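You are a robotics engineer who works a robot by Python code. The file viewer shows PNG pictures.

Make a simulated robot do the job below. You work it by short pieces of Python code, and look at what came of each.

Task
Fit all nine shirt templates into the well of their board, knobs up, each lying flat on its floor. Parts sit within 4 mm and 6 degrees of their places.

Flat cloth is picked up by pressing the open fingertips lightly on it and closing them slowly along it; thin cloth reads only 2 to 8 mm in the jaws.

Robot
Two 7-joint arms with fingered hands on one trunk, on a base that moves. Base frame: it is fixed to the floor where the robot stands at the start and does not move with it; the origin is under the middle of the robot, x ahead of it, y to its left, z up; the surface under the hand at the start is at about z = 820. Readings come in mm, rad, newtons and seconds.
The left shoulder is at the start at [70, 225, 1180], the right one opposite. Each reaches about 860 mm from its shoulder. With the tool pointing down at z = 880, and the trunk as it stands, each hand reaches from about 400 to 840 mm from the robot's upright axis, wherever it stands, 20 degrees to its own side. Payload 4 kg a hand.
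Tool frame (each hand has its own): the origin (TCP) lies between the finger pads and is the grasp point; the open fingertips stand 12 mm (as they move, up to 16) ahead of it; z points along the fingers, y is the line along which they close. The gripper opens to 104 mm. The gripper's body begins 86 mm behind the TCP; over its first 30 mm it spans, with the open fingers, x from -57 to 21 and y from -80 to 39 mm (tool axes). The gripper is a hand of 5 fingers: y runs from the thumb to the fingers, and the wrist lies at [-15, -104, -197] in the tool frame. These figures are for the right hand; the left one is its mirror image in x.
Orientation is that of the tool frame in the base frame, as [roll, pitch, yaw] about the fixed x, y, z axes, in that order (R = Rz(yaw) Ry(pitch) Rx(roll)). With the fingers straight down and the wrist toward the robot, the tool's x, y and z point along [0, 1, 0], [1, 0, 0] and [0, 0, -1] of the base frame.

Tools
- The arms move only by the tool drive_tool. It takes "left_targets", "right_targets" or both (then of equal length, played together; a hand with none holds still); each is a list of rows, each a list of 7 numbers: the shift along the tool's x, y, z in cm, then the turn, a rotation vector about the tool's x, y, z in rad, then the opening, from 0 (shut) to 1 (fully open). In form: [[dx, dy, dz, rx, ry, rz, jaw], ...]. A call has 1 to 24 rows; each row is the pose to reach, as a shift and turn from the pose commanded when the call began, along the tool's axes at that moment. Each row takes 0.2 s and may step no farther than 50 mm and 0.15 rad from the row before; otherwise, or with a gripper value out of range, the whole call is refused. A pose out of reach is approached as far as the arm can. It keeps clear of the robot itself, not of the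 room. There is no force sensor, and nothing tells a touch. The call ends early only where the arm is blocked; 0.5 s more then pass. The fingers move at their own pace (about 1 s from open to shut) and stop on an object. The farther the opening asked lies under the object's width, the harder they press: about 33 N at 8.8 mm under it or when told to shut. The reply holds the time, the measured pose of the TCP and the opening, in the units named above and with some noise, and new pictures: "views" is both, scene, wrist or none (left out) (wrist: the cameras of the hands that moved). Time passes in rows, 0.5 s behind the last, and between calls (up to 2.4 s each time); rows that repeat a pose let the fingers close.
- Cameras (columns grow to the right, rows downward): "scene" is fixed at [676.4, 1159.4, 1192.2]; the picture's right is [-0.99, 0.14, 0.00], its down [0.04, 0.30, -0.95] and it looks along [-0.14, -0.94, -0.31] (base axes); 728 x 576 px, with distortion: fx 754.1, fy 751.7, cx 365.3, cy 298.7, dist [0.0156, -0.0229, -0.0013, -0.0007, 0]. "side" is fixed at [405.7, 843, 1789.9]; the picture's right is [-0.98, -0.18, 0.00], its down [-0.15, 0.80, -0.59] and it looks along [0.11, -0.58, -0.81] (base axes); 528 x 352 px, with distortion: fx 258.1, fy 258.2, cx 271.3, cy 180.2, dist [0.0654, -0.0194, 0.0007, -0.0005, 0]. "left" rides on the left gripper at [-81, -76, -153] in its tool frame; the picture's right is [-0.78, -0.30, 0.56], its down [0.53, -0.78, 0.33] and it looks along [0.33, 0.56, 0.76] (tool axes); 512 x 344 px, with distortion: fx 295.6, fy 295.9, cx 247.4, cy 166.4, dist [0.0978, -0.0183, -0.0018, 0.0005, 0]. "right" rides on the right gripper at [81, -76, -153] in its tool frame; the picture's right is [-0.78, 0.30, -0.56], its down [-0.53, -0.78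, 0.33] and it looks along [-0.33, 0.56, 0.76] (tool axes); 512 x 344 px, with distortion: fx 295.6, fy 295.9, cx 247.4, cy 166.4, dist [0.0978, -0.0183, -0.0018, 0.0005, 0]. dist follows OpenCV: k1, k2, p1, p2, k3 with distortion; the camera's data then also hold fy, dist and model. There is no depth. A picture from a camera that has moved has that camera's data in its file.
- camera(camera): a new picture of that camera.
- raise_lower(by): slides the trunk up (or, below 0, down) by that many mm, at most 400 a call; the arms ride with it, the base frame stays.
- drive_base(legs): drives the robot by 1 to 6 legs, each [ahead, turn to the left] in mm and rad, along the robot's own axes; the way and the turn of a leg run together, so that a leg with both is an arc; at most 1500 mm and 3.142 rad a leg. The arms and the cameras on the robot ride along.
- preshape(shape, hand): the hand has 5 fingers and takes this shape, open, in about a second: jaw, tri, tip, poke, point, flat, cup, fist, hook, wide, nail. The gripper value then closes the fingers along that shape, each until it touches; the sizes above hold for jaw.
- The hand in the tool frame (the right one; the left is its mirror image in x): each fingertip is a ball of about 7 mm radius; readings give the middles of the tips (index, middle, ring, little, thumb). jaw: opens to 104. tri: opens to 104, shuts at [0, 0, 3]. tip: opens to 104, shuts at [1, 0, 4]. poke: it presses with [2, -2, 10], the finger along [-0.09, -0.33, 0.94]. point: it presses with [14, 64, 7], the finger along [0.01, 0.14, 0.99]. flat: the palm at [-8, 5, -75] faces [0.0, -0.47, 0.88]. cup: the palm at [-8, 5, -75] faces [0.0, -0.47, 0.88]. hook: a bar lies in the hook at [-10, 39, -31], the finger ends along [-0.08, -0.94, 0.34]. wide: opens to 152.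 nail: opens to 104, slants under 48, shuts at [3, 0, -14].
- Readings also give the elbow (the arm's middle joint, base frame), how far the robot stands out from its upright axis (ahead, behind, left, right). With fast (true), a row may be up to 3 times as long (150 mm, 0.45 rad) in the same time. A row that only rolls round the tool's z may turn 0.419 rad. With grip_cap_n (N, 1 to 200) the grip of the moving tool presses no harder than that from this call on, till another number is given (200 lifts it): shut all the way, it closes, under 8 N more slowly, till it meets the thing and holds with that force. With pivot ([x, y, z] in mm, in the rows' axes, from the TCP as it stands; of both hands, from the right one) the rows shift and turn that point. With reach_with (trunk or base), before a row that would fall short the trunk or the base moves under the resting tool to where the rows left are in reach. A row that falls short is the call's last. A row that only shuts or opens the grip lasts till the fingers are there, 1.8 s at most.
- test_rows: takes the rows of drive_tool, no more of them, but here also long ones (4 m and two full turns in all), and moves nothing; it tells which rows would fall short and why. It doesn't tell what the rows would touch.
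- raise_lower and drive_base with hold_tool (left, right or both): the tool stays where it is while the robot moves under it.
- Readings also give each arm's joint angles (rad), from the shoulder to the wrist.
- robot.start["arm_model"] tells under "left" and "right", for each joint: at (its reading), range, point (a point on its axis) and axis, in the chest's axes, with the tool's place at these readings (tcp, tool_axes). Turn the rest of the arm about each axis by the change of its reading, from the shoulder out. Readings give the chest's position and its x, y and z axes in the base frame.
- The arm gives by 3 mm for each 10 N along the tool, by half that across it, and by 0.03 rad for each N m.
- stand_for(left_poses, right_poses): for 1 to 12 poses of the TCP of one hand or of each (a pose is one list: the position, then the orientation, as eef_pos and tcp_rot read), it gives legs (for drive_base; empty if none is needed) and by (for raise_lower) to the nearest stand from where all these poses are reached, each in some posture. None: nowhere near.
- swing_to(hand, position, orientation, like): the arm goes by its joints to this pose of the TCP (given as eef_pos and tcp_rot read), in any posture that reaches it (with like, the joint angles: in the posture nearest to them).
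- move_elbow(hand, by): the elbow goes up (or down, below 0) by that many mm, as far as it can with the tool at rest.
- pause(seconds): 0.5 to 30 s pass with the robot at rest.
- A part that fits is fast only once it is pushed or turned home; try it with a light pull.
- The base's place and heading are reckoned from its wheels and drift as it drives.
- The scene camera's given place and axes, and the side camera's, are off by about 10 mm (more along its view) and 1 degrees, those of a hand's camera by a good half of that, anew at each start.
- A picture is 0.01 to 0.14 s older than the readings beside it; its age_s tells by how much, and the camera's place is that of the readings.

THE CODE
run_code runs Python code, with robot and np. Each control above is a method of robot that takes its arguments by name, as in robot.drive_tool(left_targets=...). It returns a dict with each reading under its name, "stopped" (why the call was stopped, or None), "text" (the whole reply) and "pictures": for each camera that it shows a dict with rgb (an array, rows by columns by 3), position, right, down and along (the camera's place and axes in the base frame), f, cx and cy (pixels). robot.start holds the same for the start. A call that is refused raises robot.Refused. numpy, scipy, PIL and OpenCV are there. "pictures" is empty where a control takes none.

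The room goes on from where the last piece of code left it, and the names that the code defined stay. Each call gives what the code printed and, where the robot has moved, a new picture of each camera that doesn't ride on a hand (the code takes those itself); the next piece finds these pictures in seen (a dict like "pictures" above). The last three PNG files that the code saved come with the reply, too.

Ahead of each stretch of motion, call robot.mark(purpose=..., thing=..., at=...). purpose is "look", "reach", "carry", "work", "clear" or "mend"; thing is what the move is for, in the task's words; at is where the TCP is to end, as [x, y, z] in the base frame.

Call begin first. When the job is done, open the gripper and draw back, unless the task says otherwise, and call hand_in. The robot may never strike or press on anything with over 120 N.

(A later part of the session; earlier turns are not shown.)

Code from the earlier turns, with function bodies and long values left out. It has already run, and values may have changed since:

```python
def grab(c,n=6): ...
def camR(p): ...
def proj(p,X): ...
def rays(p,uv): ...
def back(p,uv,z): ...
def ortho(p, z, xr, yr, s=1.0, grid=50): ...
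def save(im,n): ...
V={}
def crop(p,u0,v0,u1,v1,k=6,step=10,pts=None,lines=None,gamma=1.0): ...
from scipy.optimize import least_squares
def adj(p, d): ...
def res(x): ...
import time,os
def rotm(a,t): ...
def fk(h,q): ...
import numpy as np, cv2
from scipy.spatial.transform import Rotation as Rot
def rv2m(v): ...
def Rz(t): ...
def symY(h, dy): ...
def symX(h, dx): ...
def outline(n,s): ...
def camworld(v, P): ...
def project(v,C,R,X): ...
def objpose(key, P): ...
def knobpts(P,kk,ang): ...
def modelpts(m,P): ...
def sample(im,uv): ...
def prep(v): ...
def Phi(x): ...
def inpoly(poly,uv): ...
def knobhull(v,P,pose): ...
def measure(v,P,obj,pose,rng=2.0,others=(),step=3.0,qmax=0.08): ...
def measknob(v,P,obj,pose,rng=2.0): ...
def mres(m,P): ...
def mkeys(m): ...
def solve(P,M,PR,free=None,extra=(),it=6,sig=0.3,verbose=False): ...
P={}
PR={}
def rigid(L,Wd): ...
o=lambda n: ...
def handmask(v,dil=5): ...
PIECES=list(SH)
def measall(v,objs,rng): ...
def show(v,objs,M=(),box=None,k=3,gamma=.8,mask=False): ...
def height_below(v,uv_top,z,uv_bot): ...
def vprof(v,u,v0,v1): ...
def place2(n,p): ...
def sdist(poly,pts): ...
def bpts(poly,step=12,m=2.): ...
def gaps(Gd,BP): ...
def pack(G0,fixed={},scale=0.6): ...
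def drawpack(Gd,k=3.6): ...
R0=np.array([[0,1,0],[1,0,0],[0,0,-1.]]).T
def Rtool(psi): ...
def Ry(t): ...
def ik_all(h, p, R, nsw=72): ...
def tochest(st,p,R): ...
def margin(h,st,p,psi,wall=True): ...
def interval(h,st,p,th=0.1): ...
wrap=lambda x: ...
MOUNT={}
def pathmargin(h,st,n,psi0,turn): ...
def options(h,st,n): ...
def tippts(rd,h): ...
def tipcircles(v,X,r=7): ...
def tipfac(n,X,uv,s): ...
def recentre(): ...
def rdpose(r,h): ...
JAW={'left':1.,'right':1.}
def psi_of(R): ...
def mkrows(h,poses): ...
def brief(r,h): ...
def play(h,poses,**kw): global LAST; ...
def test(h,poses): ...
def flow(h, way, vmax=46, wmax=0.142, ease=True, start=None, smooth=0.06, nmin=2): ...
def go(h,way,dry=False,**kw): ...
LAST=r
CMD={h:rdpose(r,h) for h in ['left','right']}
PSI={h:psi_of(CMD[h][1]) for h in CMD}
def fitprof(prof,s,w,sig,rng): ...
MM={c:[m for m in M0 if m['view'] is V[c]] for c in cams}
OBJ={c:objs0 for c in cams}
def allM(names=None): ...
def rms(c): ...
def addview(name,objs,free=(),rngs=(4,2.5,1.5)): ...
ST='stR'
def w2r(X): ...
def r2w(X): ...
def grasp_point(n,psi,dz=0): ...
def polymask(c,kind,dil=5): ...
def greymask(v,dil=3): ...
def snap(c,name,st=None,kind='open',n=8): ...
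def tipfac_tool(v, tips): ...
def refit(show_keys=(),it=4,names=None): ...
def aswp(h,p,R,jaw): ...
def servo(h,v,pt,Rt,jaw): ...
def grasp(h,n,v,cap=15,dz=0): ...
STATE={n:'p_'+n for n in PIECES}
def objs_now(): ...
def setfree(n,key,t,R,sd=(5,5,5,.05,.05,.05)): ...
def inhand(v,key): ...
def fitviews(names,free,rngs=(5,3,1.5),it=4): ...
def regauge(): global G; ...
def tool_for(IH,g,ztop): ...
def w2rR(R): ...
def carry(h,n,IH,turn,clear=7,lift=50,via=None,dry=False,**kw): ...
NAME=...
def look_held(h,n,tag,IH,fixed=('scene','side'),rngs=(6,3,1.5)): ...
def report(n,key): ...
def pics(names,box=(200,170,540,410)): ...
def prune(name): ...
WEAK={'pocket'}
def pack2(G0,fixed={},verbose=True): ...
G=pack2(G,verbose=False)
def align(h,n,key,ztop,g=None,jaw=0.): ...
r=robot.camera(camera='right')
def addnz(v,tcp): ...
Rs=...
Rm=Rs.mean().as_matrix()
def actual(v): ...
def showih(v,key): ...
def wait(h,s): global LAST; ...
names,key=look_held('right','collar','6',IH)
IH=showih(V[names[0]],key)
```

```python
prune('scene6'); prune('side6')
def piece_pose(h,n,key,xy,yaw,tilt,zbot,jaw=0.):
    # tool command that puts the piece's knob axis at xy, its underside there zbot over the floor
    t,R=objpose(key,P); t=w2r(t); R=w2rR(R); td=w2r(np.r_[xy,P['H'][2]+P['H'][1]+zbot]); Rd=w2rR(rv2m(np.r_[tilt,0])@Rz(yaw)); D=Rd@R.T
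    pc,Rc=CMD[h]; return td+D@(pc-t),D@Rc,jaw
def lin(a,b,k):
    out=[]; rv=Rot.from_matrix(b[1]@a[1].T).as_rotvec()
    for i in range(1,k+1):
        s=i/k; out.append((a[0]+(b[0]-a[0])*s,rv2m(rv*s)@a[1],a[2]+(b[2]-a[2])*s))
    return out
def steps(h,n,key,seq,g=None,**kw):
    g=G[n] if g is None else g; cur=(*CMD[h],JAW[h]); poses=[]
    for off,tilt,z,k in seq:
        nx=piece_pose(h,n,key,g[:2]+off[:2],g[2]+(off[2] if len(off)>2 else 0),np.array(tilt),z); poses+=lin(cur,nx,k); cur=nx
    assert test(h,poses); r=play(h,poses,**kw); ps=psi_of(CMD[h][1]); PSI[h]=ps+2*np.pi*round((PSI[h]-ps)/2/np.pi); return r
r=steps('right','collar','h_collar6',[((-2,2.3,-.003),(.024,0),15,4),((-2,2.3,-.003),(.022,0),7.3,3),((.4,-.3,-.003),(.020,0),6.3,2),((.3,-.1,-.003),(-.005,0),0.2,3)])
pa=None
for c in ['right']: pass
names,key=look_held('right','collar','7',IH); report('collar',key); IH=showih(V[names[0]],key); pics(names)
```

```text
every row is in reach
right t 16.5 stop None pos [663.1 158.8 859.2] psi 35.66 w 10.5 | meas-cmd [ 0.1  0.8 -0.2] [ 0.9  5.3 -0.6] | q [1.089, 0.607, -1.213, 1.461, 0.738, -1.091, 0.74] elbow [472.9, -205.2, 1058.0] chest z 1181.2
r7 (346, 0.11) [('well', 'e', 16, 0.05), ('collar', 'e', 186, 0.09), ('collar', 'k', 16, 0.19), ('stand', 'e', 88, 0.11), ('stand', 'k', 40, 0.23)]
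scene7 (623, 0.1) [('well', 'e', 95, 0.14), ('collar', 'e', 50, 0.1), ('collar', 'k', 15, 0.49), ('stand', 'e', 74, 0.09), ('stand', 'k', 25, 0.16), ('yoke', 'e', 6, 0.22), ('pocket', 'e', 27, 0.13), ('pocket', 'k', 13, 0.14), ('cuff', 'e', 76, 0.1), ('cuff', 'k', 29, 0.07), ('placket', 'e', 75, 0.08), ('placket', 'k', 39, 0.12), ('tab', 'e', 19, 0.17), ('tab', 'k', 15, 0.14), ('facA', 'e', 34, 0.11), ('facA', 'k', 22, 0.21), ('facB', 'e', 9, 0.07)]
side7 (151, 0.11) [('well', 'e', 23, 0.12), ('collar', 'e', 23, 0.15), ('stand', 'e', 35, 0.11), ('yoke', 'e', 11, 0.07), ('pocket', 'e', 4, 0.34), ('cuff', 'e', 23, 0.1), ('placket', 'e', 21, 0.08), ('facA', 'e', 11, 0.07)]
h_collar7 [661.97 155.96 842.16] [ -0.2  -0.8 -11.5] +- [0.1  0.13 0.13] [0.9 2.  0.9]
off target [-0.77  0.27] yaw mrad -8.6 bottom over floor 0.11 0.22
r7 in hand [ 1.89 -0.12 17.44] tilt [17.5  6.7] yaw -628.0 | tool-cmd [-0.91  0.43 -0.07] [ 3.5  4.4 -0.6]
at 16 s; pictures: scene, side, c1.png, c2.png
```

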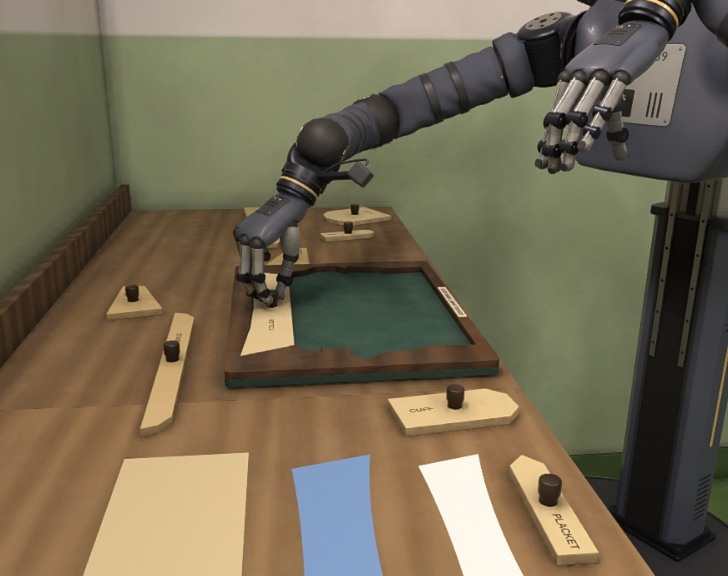

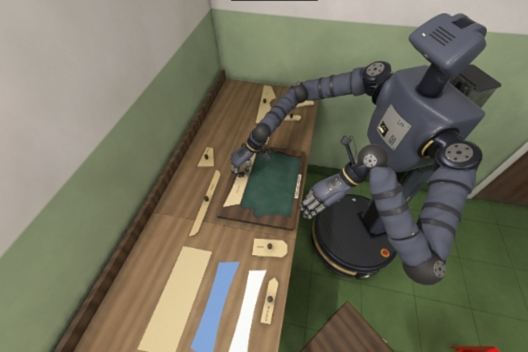

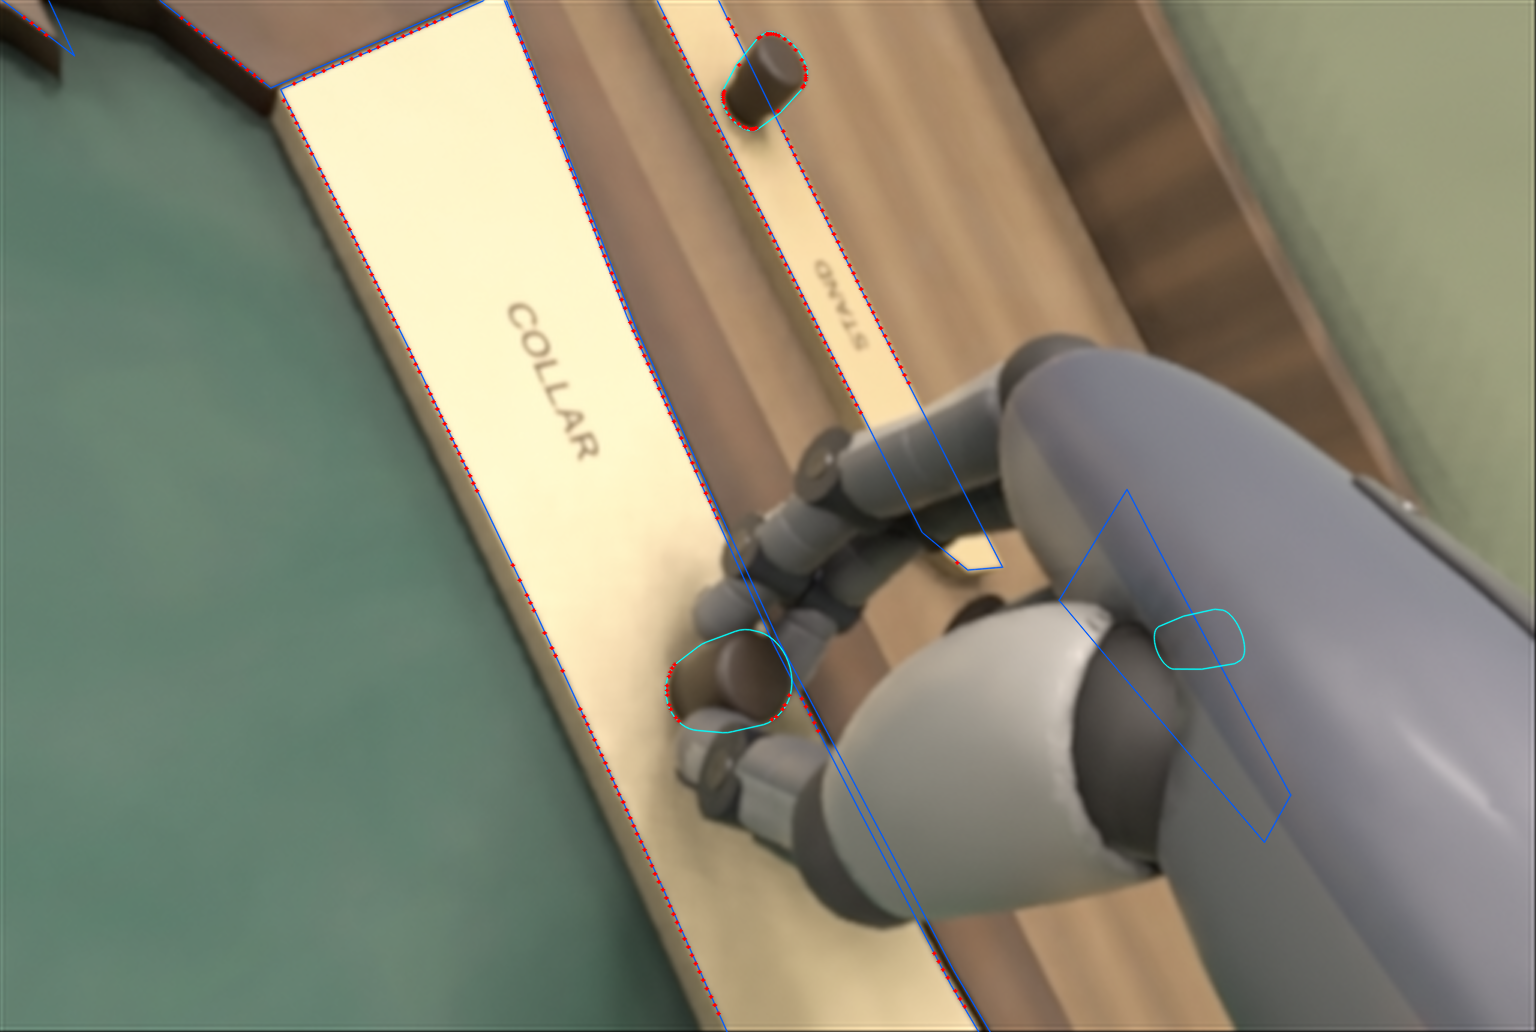

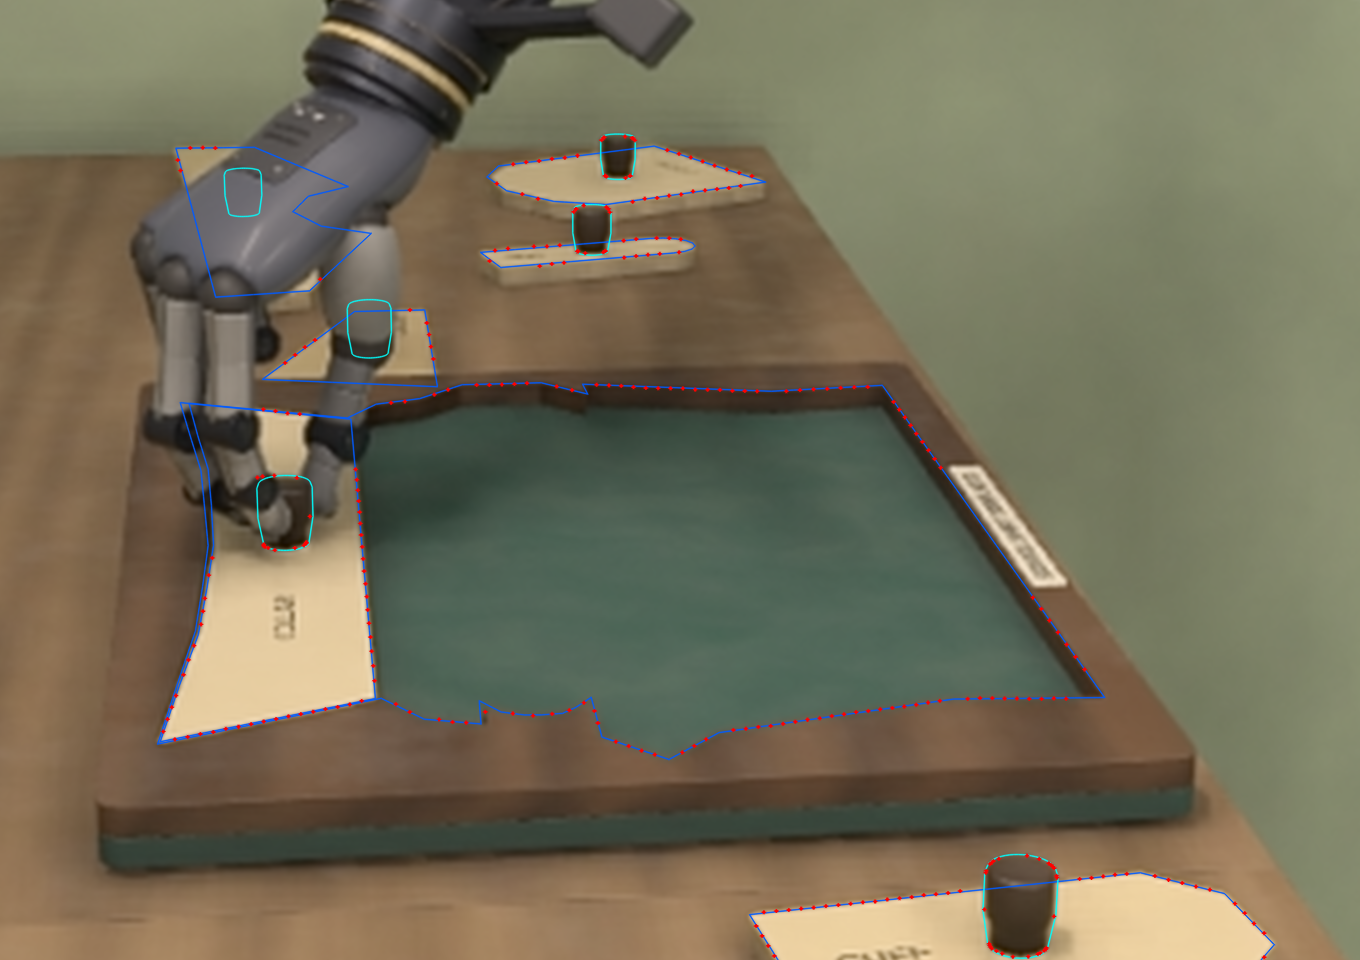

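```python
prune('scene7'); prune('side7')
def release_to(h,n,pre,nxt,psi_next,extra=None,rise=42,jaw=.42,dz=45):
    # pre: poses that finish the placing; then open, rise and flow on to above the next knob
    cur=pre[-1] if pre else (*CMD[h],0.)
    poses=list(pre)+[(cur[0],cur[1],0.30)]
    assert test(h,poses); play(h,poses); ps=psi_of(CMD[h][1]); PSI[h]=ps+2*np.pi*round((PSI[h]-ps)/2/np.pi)
    if nxt is None: return
    g=grasp_point(nxt,psi_next); p0=CMD[h][0]
    robot.mark(purpose='reach',thing=NAME[nxt],at=g.round().tolist())
    d=g-p0; d[2]=0; u=d/np.linalg.norm(d)
    way=[(p0+[0,0,rise-10],PSI[h],.34),(p0+u*30+[0,0,rise+8],PSI[h]+.04*(psi_next-PSI[h]),.38)]+(extra or [])+[(g+[0,0,dz],psi_next,jaw)]
    return go(h,way)
def setin(n,key,tag=''):
    k='p_'+n+'_in'+tag; P[k]=np.r_[P[key][:2],P[key][-1]]; PR[k]=(P[key][[0,1,-1]].copy(),[5,5,.05]); STATE[n]=k
def look_free(h,tag,free,fixed=('scene','side'),rngs=(5,3,1.5)):
    names=[snap(h,h[0]+tag,ST,'open')['name']]+[snap(c,c+tag)['name'] for c in fixed]
    fitviews(names,free,rngs); return names
def prune(name):
    if V[name]['cam'] in('scene','side'): MM[name]=[m for m in MM[name] if not m['pose'].startswith('p_') or '_in' in m['pose']]
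def grasp_point(n,psi,dz=0):
    k=np.r_[P['p_'+n][:2],P['H'][0]+P['H'][1]+18.3+dz]
    return w2r(k)-Rtool(psi)@np.array([0,0,0.])
cur=(*CMD['right'],0.)
pre=lin(cur,piece_pose('right','collar','h_collar7',G['collar'][:2]+[1.7,0],G['collar'][2],np.zeros(2),0.1),2)
pre.append(pre[-1])
r=release_to('right','collar',pre,'yoke',np.radians(-72))
setin('collar','h_collar7')
if r:
    names=look_free('right','8',['p_collar_in']); print(P['p_collar_in']-G['collar'],P['n_r8']); pics(names)
```

```text
every row is in reach
right t 18.5 stop None pos [665.5 159.1 859.2] psi 36.11 w 30.2 | meas-cmd [-0.   1.3 -0.1] [ 2.1  4.3 -1.1] | q [1.091, 0.607, -1.213, 1.45, 0.749, -1.08, 0.721] elbow [472.1, -202.4, 1057.3] chest z 1181.2
15 rows
every row is in reach
right t 22.1 stop None pos [ 677.1 -398.2  891.7] psi -71.89 w 42.1 | meas-cmd [ 0.1 -0.5 -0.9] [ 1.8 -0.5  1.8] | q [0.826, 1.475, -1.033, 1.52, 0.885, -1.524, 1.855] elbow [359.9, -436.7, 1153.3] chest z 1179.1
r8 (237, 0.08) [('yoke', 'e', 193, 0.27), ('yoke', 'k', 40, 0.51), ('pocket', 'e', 4, 0.86)]
scene8 (716, 0.1) [('well', 'e', 96, 0.13), ('collar', 'e', 70, 0.11), ('collar', 'k', 22, 0.11), ('stand', 'e', 74, 0.09), ('stand', 'k', 25, 0.16), ('yoke', 'e', 38, 0.13), ('yoke', 'k', 15, 0.15), ('pocket', 'e', 27, 0.12), ('pocket', 'k', 13, 0.11), ('cuff', 'e', 76, 0.1), ('cuff', 'k', 29, 0.07), ('placket', 'e', 75, 0.08), ('placket', 'k', 39, 0.12), ('tab', 'e', 19, 0.18), ('tab', 'k', 15, 0.11), ('facA', 'e', 34, 0.11), ('facA', 'k', 22, 0.21), ('facB', 'e', 10, 0.07), ('facB', 'k', 17, 0.13)]
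side8 (174, 0.13) [('well', 'e', 25, 0.15), ('collar', 'e', 32, 0.11), ('stand', 'e', 35, 0.11), ('yoke', 'e', 11, 0.18), ('pocket', 'e', 7, 0.23), ('cuff', 'e', 23, 0.11), ('placket', 'e', 21, 0.08), ('tab', 'e', 2, 0.56), ('facA', 'e', 11, 0.07), ('facB', 'e', 7, 0.18)]
p_collar_in [663.84 155.07  -0.  ] [] +- [0.08 0.31 0.  ] []
[ 1.092 -0.614  0.001] [-1.284 -2.027 -1.548  0.002 -0.    -0.002]
at 22 s; pictures: scene, side, c1.png, c2.png
```

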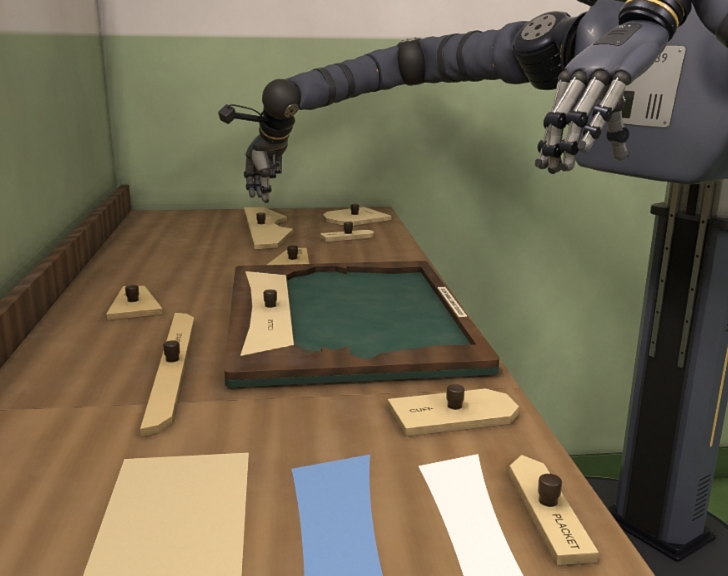

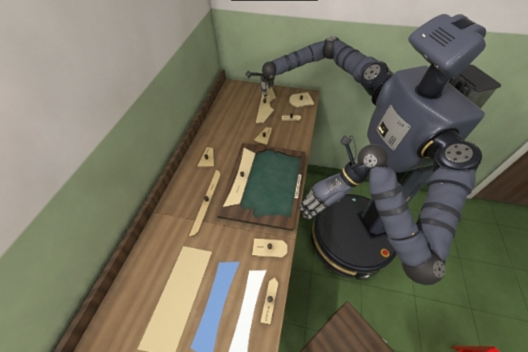

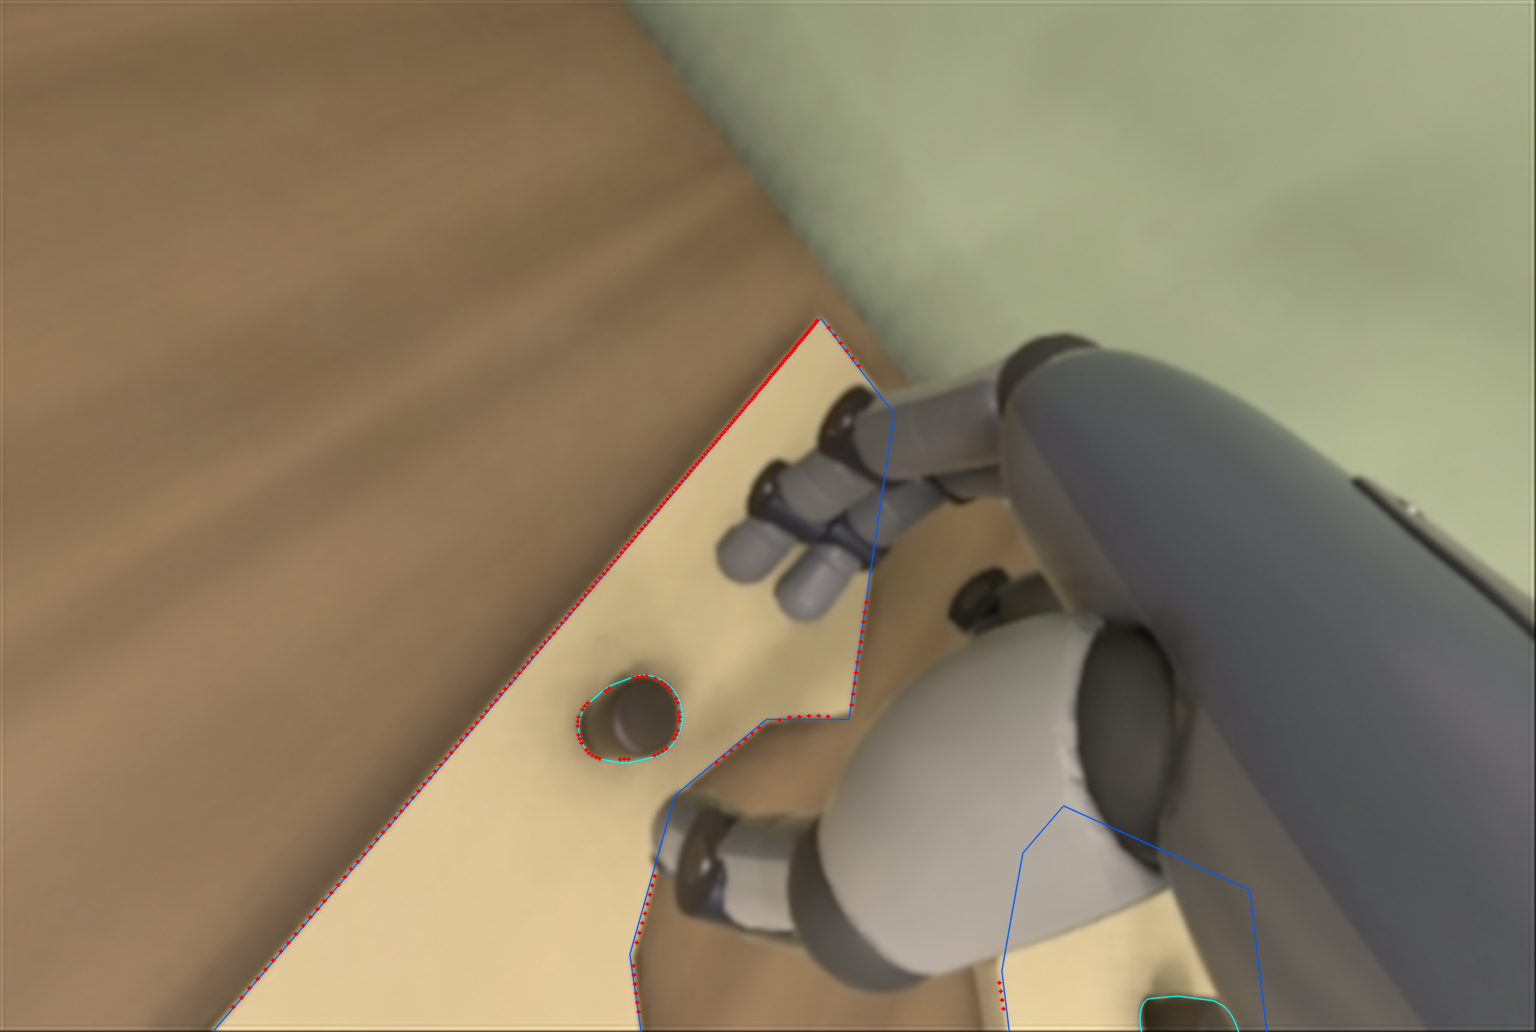

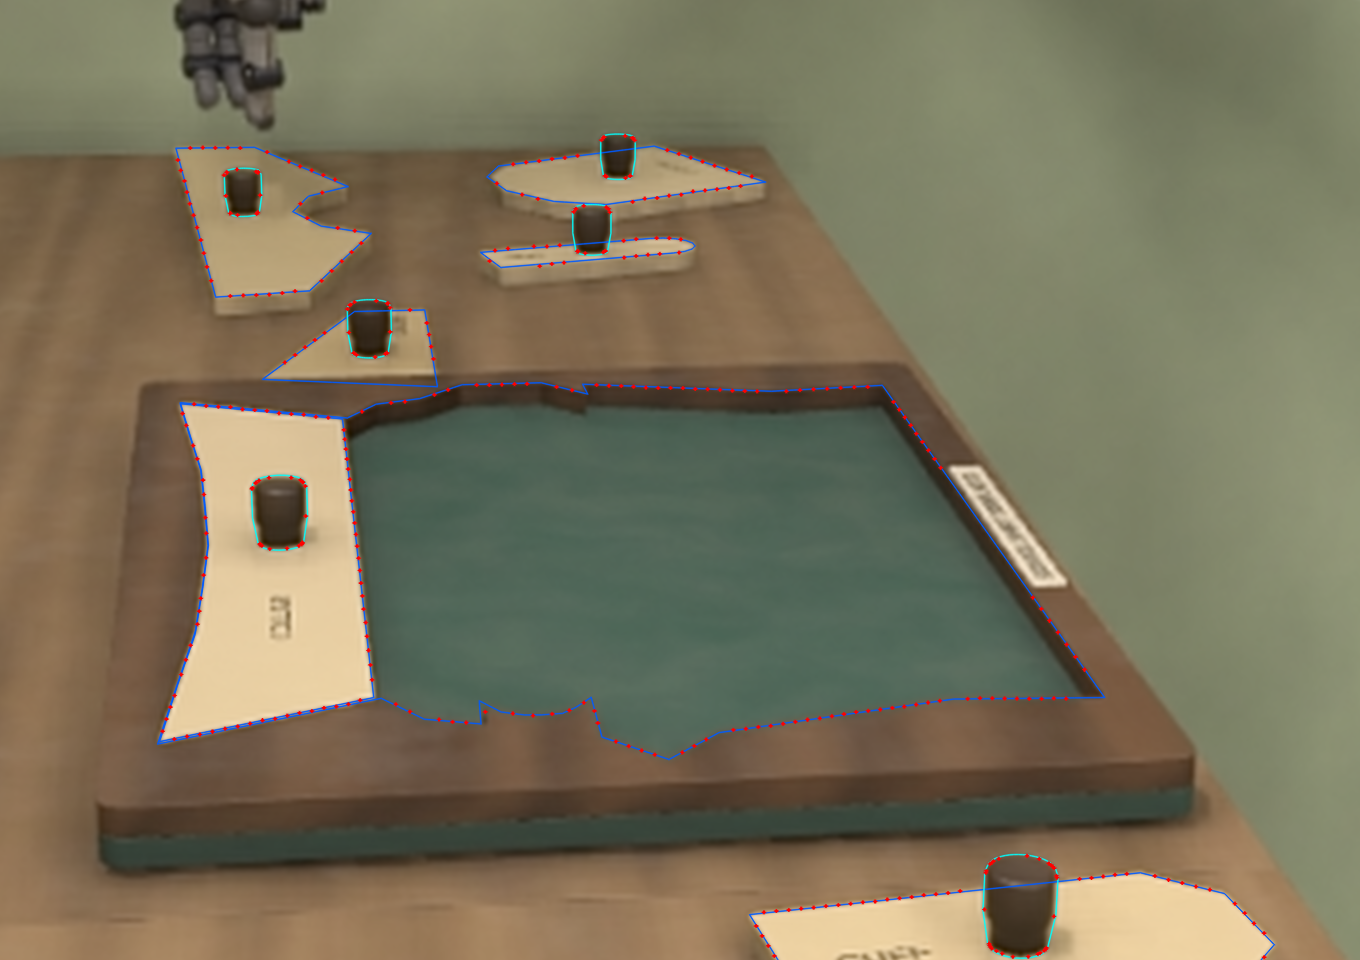

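```python
prune('scene8'); prune('side8')
for n in ['scene5','side5','r5']: MM.pop(n)
t=time.time(); refit(); MM['r8']=measall(V['r8'],OBJ['r8'],1.5)
sd=refit(['H','m_right','stR','n_r8','p_yoke','s_yoke','p_well','p_collar_in']); print({c:rms(c) for c in MM},time.time()-t)
def grasp(h,n,v,cap=25,dz=0):
    pa,Ra=actual(v); Rt=Rtool(psi_of(Ra)); k=np.r_[P['p_'+n][:2],P['H'][0]+P['H'][1]+18.0+dz]-Rt@np.array([0.6 if h=='right' else -0.6,0.0,0])
    w=servo(h,v,k,Rt,0.30); print('shift',(k-pa).round(1))
    poses,ps=flow(h,[w],vmax=22); poses+=[(poses[-1][0],poses[-1][1],0.)]*2
    assert test(h,poses)
    r=play(h,poses,grip_cap_n=cap); PSI[h]=ps; print(r[h+'_fingertips']); return r
def look_grip(h,n,tag):
    v=snap(h,h[0]+tag,ST,'hold'); key='h_'+n+tag; setfree(n,key,*objpose('p_'+n,P)); fitviews([v['name']],[key],(6,3,1.5))
    print('moved',P[key][:2]-P['p_'+n][:2],'z',P[key][2]-P['H'][0]-P['H'][1],'yaw',wrap(P[key][5]-P['p_'+n][2])); save(show(v,objs_now(),MM[v['name']],k=2.5),'c1.png')
    return showih(v,key)
r=grasp('right','yoke',V['r8'])
IH=look_grip('right','yoke','9')
```

```text
H [821.267   9.093 833.089 842.397] +- [0.53 0.1  0.52 0.52]
m_right [-1.906 -2.059  4.459  0.001  0.001 -0.013] +- [0.34 0.38 0.57 0.   0.   0.  ]
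stR [ 0.298 -3.002  0.316 -0.    -0.    -0.006] +- [0.6  0.79 0.34 0.   0.   0.  ]
n_r8 [-0.555 -1.078 -0.394  0.     0.    -0.001] +- [0.69 0.62 0.57 0.   0.   0.  ]
p_yoke [ 674.882 -400.752   -3.069] +- [0.77 0.93 0.  ]
s_yoke [ 25.788  38.183  35.757  60.098  56.111  18.206 165.203 -25.892 169.364  -0.209] +- [0.37 0.32 0.46 0.29 0.4  0.53 0.67 0.14 0.63 0.18]
p_well [556.76  155.341   0.003] +- [0.68 0.9  0.  ]
p_collar_in [663.77  154.841  -0.002] +- [0.55 0.9  0.  ]
{'scene0': (730, 0.11), 'side0': (177, 0.12), 'left0': (296, 0.07), 'right0': (403, 0.08), 'right1': (366, 0.05), 'left1': (223, 0.1), 'side1': (172, 0.11), 'r2': (230, 0.08), 'r3': (221, 0.09), 'r4': (378, 0.08), 'scene4': (60, 0.13), 'side4': (27, 0.15), 'r6': (367, 0.09), 'scene6': (58, 0.11), 'side6': (21, 0.11), 'r7': (346, 0.09), 'scene7': (65, 0.1), 'side7': (23, 0.12), 'r8': (240, 0.06), 'scene8': (92, 0.11), 'side8': (32, 0.11)} 11.716170072555542
shift [  0.2   1.5 -43.5]
every row is in reach
right t 24.8 stop None pos [ 677.5 -396.5  848.8] psi -71.78 w 9.4 | meas-cmd [ 0.2 -0.3 -0.3] [ 2.6 -1.   3.8] | q [0.764, 1.428, -1.065, 1.475, 0.857, -1.443, 1.909] elbow [360.0, -431.4, 1140.7] chest z 1179.1
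[[9.8, 11.9, 4.5], [-10.0, 10.6, 3.8], [-25.1, -7.0, -62.5], [-36.1, -7.7, -66.6], [0.2, -12.2, 2.5]]
r9 (202, 0.07) [('yoke', 'e', 177, 0.07), ('yoke', 'k', 15, 0.18), ('pocket', 'e', 10, 0.3)]
h_yoke9 [ 675.79 -401.44  831.34] [    2.3    -3.3 -3069.6] +- [0.66 0.69 0.65] [2.9 4.8 2.1]
moved [ 0.91  -0.689] z 0.9844598369501281 yaw -0.00034555739845831823
r9 in hand [ 0.35  1.64 18.07] tilt [3.2 1.2] yaw -1808.9 | tool-cmd [ 0.72 -0.04 -0.2 ] [ 1.2 -1.1  2.1]
at 25 s; pictures: scene, side, c1.png
```

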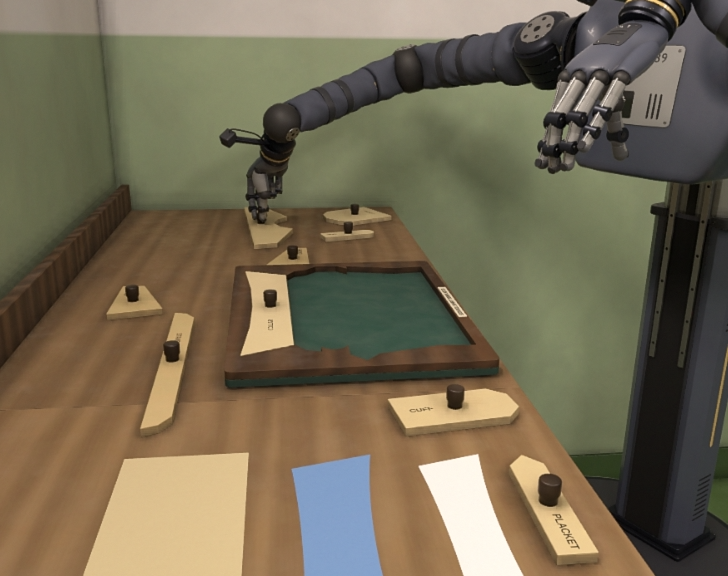

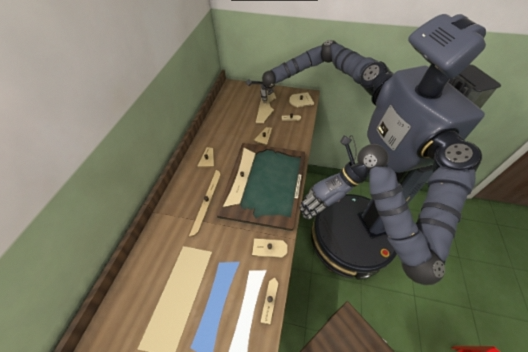

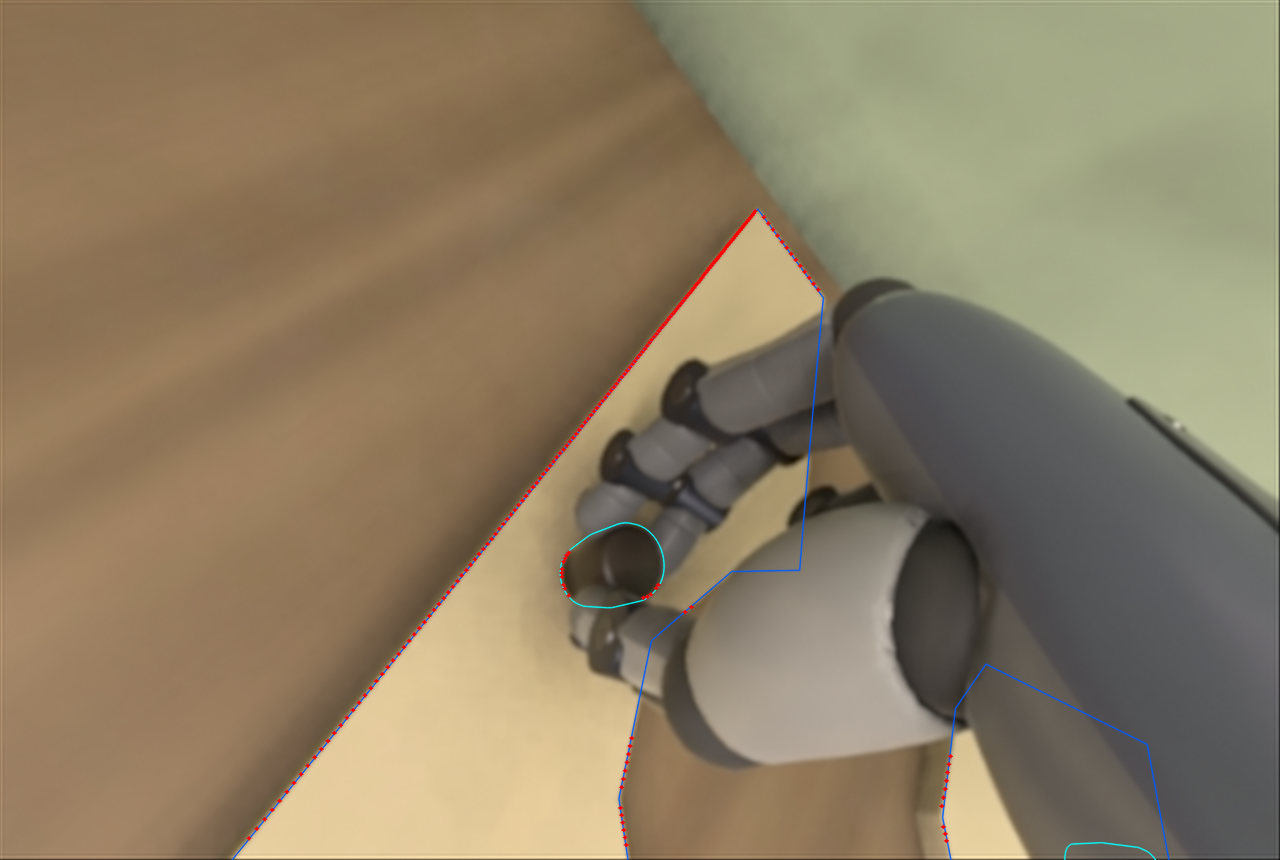

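```python
def carry(h,n,IH,turn,off=(0,0),tilt=(0,0),zbot=16,lift=55,via=None,dry=False,**kw):
    Rp=rv2m(np.r_[tilt,0.])@Rz(G[n][2]); Rt=Rp@IH[1].T; pt=np.r_[G[n][:2]+off,P['H'][2]+P['H'][1]+zbot]-Rt@IH[0]
    pr=w2r(pt); Rr=w2rR(Rt)
    ps=psi_of(Rr); ps+=2*np.pi*round((PSI[h]+turn-ps)/2/np.pi); tl=Rot.from_matrix(Rr@Rtool(ps).T).as_rotvec()
    p0=CMD[h][0]; z=p0[2]+lift; d=pr-p0; d[2]=0; u=d/np.linalg.norm(d); ps0=PSI[h]
    way=[(np.r_[p0[:2],z-18],ps0,0.)]
    way+=via(p0,pr,ps0,ps,z,tl) if via else [(np.r_[(p0+u*30)[:2],z],ps0+(ps-ps0)*.04,0.),(np.r_[(pr-u*22)[:2],z+5],ps-(ps-ps0)*.02,0.,tl)]
    way+=[(pr+[0,0,16],ps,0.,tl)]
    poses,_=flow(h,way,**kw); poses+=[(pr+[0,0,dz],Rr,0.) for dz in(8,3,0)]
    print(len(poses),'rows')
    if not test(h,poses) or dry: return None
    robot.mark(purpose='carry',thing=NAME[n],at=(pr-[0,0,zbot]).round().tolist())
    r=play(h,poses); PSI[h]=ps; return r
def look_held(h,n,tag,IH,fixed=('scene','side'),rngs=(7,3,1.5)):
    v=snap(h,h[0]+tag,ST,'hold'); names=[v['name']]
    for c in fixed: names.append(snap(c,c+tag)['name'])
    pa,Ra=actual(v); key='h_'+n+tag; setfree(n,key,pa+Ra@IH[0],Ra@IH[1])
    fitviews(names,[key],rngs); report(n,key); ih=showih(v,key); pics(names)
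    for c in names: prune(c)
    return names,key,ih
def fitviews(names,free,rngs=(5,3,1.5),it=4):
    objs=objs_now(); fr=set(free)|{V[n].get('nz') for n in names}
    for rng in rngs:
        for n in names: OBJ[n]=objs; MM[n]=measall(V[n],objs,rng)
        sd=solve(P,allM(names),PR,free=lambda k:k in fr,it=it)
    for n in names: print(n,rms(n),[(m['obj'],len(m['e']),round(float(np.sqrt(np.mean(np.minimum(mres(m,P)**2,1)))),2)) for m in MM[n] if m['kind']=='edge' and (V[n]['cam'] in('left','right') or m['obj']=='well' or m['pose']!='p_'+m['obj'])])
    for k in free:
        if k in sd: print(k,P[k][:3].round(3),(P[k][3:]*1000).round(1),'+-',sd[k][:3].round(2),(sd[k][3:]*1000).round(1))
    return sd
G=pack2(G,verbose=True)
r=carry('right','yoke',IH,np.radians(176),off=(2.5,2.3),tilt=(.022,0),zbot=18)
if r: names,key,IH=look_held('right','yoke','10',IH)
```

```text
gaps [1.024 2.009]
collar [662.8269, 155.6027, -0.0025] {'well': (0.7, 1.0), 'stand': (2.0, 2.0)}
stand [620.2229, 155.2549, -0.0025] {'well': (0.0, 1.1), 'collar': (2.0, 2.0), 'pocket': (1.5, 1.7), 'cuff': (2.0, 2.0), 'tab': (2.0, 2.0)}
yoke [441.8236, 156.0006, -0.0011] {'well': (0.8, 1.0), 'pocket': (-1.0, 1.4), 'facA': (2.0, 2.0), 'facB': (2.1, 2.1)}
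pocket [543.0424, 154.4653, 0.0026] {'stand': (1.5, 1.7), 'yoke': (-0.9, 1.4), 'cuff': (1.2, 1.4), 'placket': (1.6, 1.6), 'tab': (1.6, 1.6), 'facA': (-0.2, 0.0), 'facB': (1.0, 1.0)}
cuff [571.151, 34.5495, -0.0018] {'well': (0.7, 1.0), 'stand': (2.0, 2.0), 'pocket': (1.2, 1.4), 'facB': (2.0, 2.0)}
placket [554.4313, 280.9558, -0.002] {'well': (0.9, 1.1), 'pocket': (1.6, 1.6), 'tab': (2.0, 2.0), 'facA': (2.0, 2.0)}
tab [588.4476, 265.7193, -0.0019] {'well': (0.6, 0.9), 'stand': (2.0, 2.0), 'pocket': (1.6, 1.6), 'placket': (2.0, 2.0)}
facA [509.3728, 283.3249, 0.0041] {'well': (1.0, 1.0), 'yoke': (2.0, 2.0), 'pocket': (-0.3, -0.1), 'placket': (2.0, 2.0)}
facB [508.7601, 27.8277, -0.0066] {'well': (0.9, 1.0), 'yoke': (2.1, 2.1), 'pocket': (1.0, 1.0), 'cuff': (2.0, 2.0)}
27 rows
every row is in reach
right t 31.1 stop None pos [444.1 158.6 876.7] psi 103.68 w 8.8 | meas-cmd [-0.5 -0.1 -1.2] [-0.3  4.5 -4.4] | q [0.986, 0.747, -1.185, 1.909, 1.353, -1.03, -0.312] elbow [457.8, -251.8, 1050.8] chest z 1183.3
r10 (112, 0.27) [('well', 15, 0.19), ('collar', 2, 0.05), ('yoke', 9, 0.72), ('cuff', 38, 0.13), ('placket', 14, 0.18)]
scene10 (652, 0.11) [('well', 63, 0.12), ('collar', 70, 0.11), ('yoke', 15, 0.7)]
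side10 (139, 0.12) [('well', 8, 0.09), ('collar', 32, 0.1)]
h_yoke10 [441.907 155.721 858.837] [ 31.7 -12.2   2.2] +- [0.14 0.47 0.23] [ 1.9 10.1  3.7]
off target [ 0.08 -0.28] yaw mrad 3.3 bottom over floor 10.97 22.1
r10 in hand [ 2.    0.34 19.86] tilt [-14.6  -4.5] yaw -1800.5 | tool-cmd [-1.03 -0.99  0.48] [-0.   3.9 -5. ]
at 31 s; pictures: scene, side, c1.png, c2.png
```

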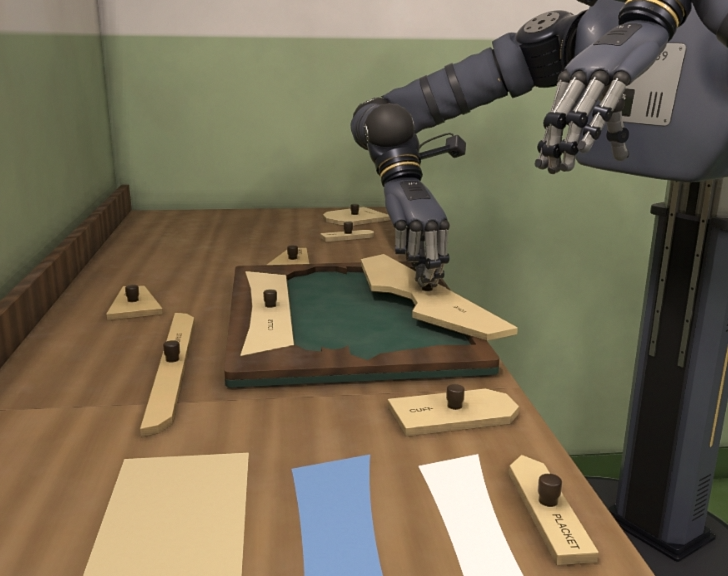

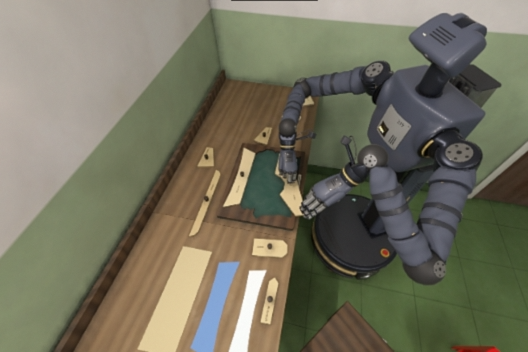

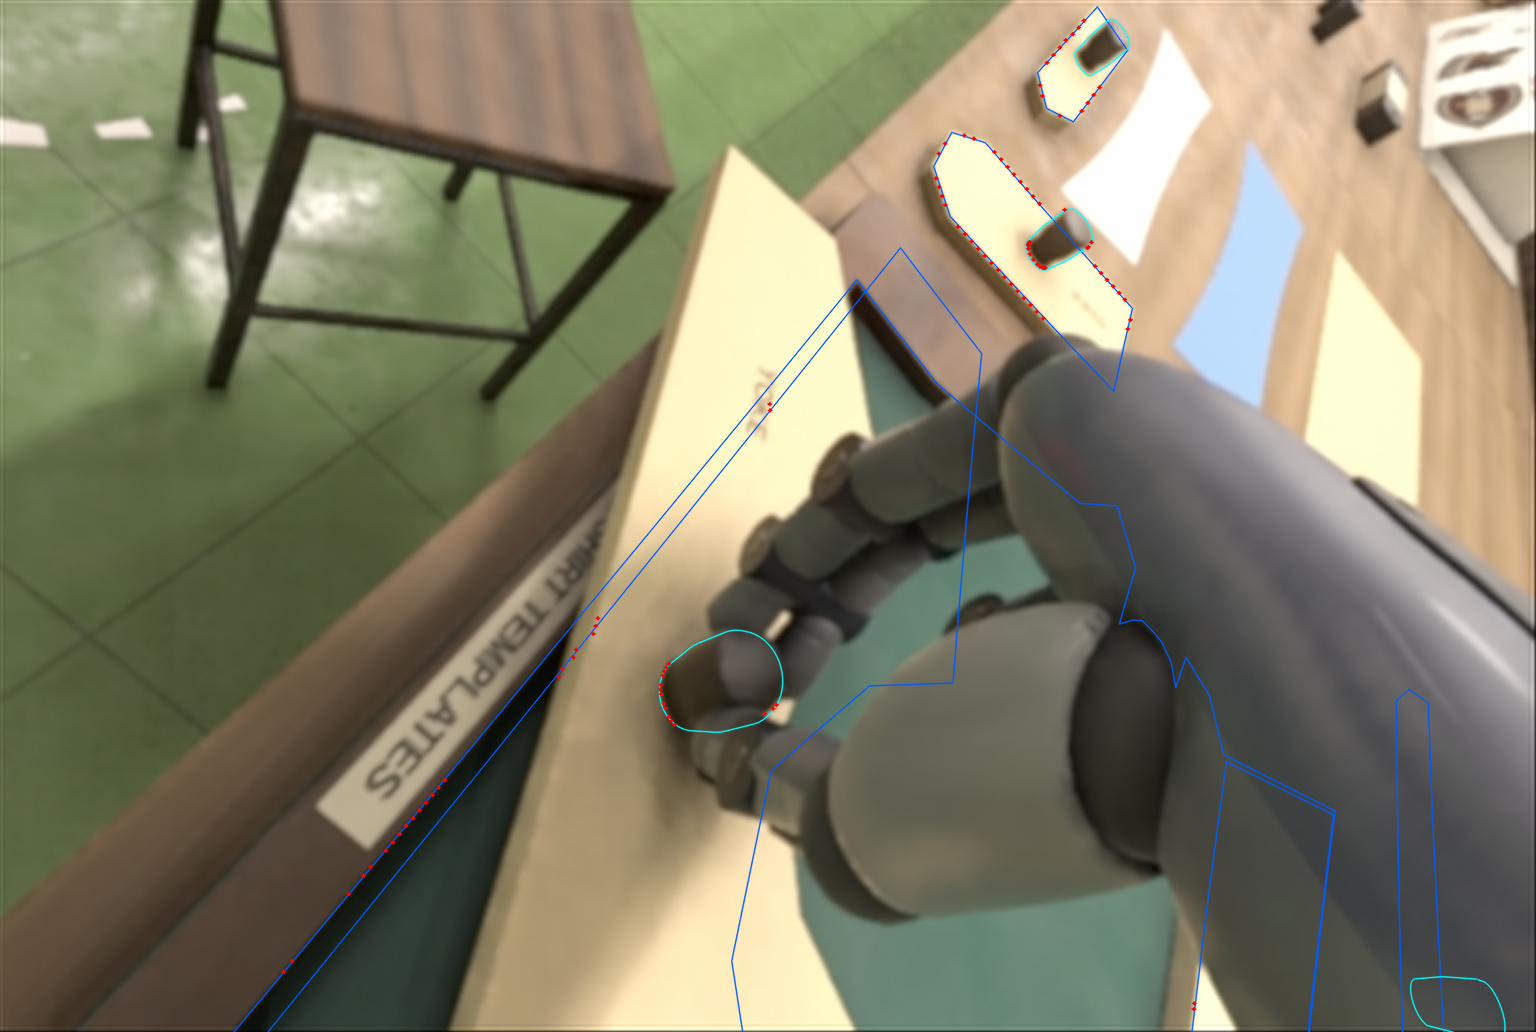

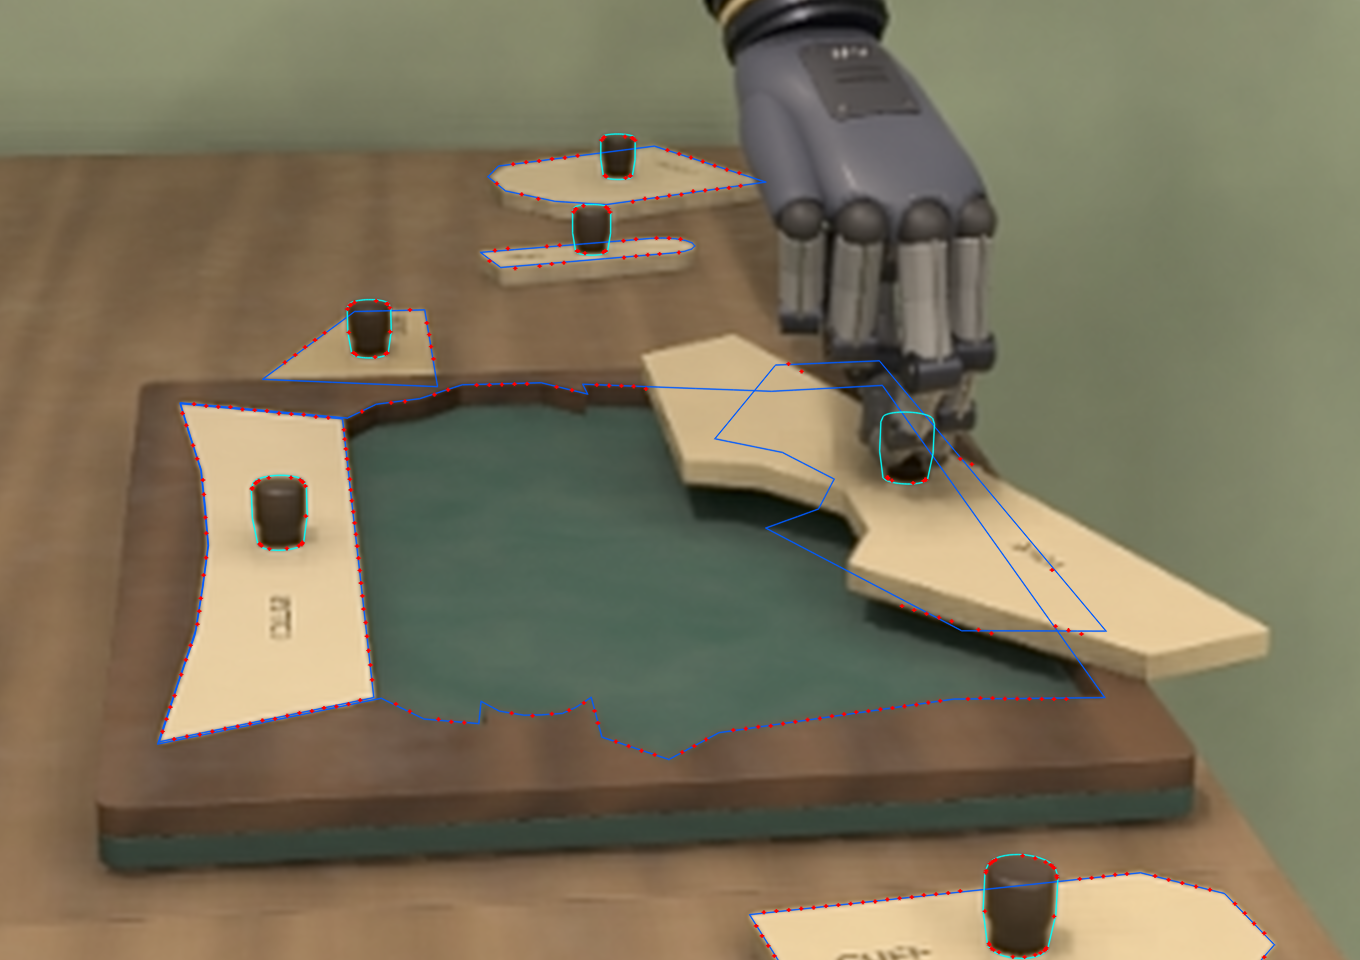

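```python
print(LAST['right_fingertips'])
def search_yaw(names,n,key,span=0.7):
    best=[]; p0=P[key].copy()
    for d in np.arange(-span,span,0.012):
        P[key][5]=p0[5]+d; sc=0
        for c in names[:2]:
            v=V[c]; C,R=camworld(v,P); t,Ro=objpose(key,P); O=outline(n,P['s_'+n]); a=O; b=np.roll(O,-1,0)
            pts=np.vstack([np.linspace(x,y,max(2,int(np.linalg.norm(y-x)/5)),endpoint=False) for x,y in zip(a,b)])
            nr=np.vstack([np.tile(np.array([(y-x)[1],-(y-x)[0]])/np.linalg.norm(y-x),(max(2,int(np.linalg.norm(y-x)/5)),1)) for x,y in zip(a,b)])
            g=v['rgb'].sum(2); H,W=g.shape; val=[]
            for s in(-4,4):
                u=np.round(project(v,C,R,np.c_[pts+s*nr,np.zeros(len(pts))]@Ro.T+t)).astype(int); ok=(u[:,0]>=0)&(u[:,0]<W)&(u[:,1]>=0)&(u[:,1]<H); u[~ok]=0
                val.append(np.where(ok&~v['mask'][u[:,1],u[:,0]],g[u[:,1],u[:,0]],np.nan))
            sc+=np.nansum(np.clip(val[0]-val[1],-150,150))
        best.append((sc,d))
    d=max(best)[1]; P[key][5]=p0[5]+d; PR[key]=(P[key].copy(),PR[key][1]); return d
def look_held(h,n,tag,IH,fixed=('scene','side'),rngs=(7,4,2.5,1.5),again=False):
    if again: names=[h[0]+tag]+[c+tag for c in fixed]; P['n_'+names[0]][:]=0
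    else: names=[snap(h,h[0]+tag,ST,'hold')['name']]+[snap(c,c+tag)['name'] for c in fixed]
    v=V[names[0]]; pa,Ra=actual(v); key='h_'+n+tag; setfree(n,key,pa+Ra@IH[0],Ra@IH[1],sd=(5,5,5,.1,.1,.1))
    print('yaw search',round(search_yaw(names,n,key),3))
    fitviews(names,[key],rngs); report(n,key); ih=showih(v,key); pics(names)
    for c in names: prune(c)
    return names,key,ih
IH9=inhand(V['r9'],'h_yoke9')
names,key,IH=look_held('right','yoke','10',IH9,again=True)
save(np.hstack([crop(V['r9'],200,130,330,320,6,0,gamma=.6),crop(V['r10'],200,130,330,320,6,0,gamma=.6)]),'c3.png')
```

```text
[[5.5, 14.6, 4.1], [-9.6, 10.0, 4.3], [-24.2, -4.4, -65.1], [-37.1, -5.2, -71.6], [-1.6, -10.5, 2.1]]
yaw search 0.392
r10 (312, 0.2) [('well', 42, 0.18), ('yoke', 182, 0.18), ('cuff', 39, 0.13), ('placket', 14, 0.2)]
scene10 (730, 0.12) [('well', 61, 0.11), ('collar', 70, 0.11), ('yoke', 95, 0.18)]
side10 (159, 0.12) [('well', 12, 0.18), ('collar', 32, 0.1), ('yoke', 16, 0.23)]
h_yoke10 [441.032 156.352 859.349] [-50.1  27.1 364.2] +- [0.07 0.22 0.09] [0.9 1.9 0.7]
off target [-0.79  0.35] yaw mrad 365.3 bottom over floor 10.26 24.58
r10 in hand [ 3.16 -0.05 18.46] tilt [41.3 67. ] yaw -1440.4 | tool-cmd [-0.86  0.31 -0.4 ] [ 0.8  5.3 -5. ]
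at 31 s; pictures: c1.png, c2.png, c3.png
```

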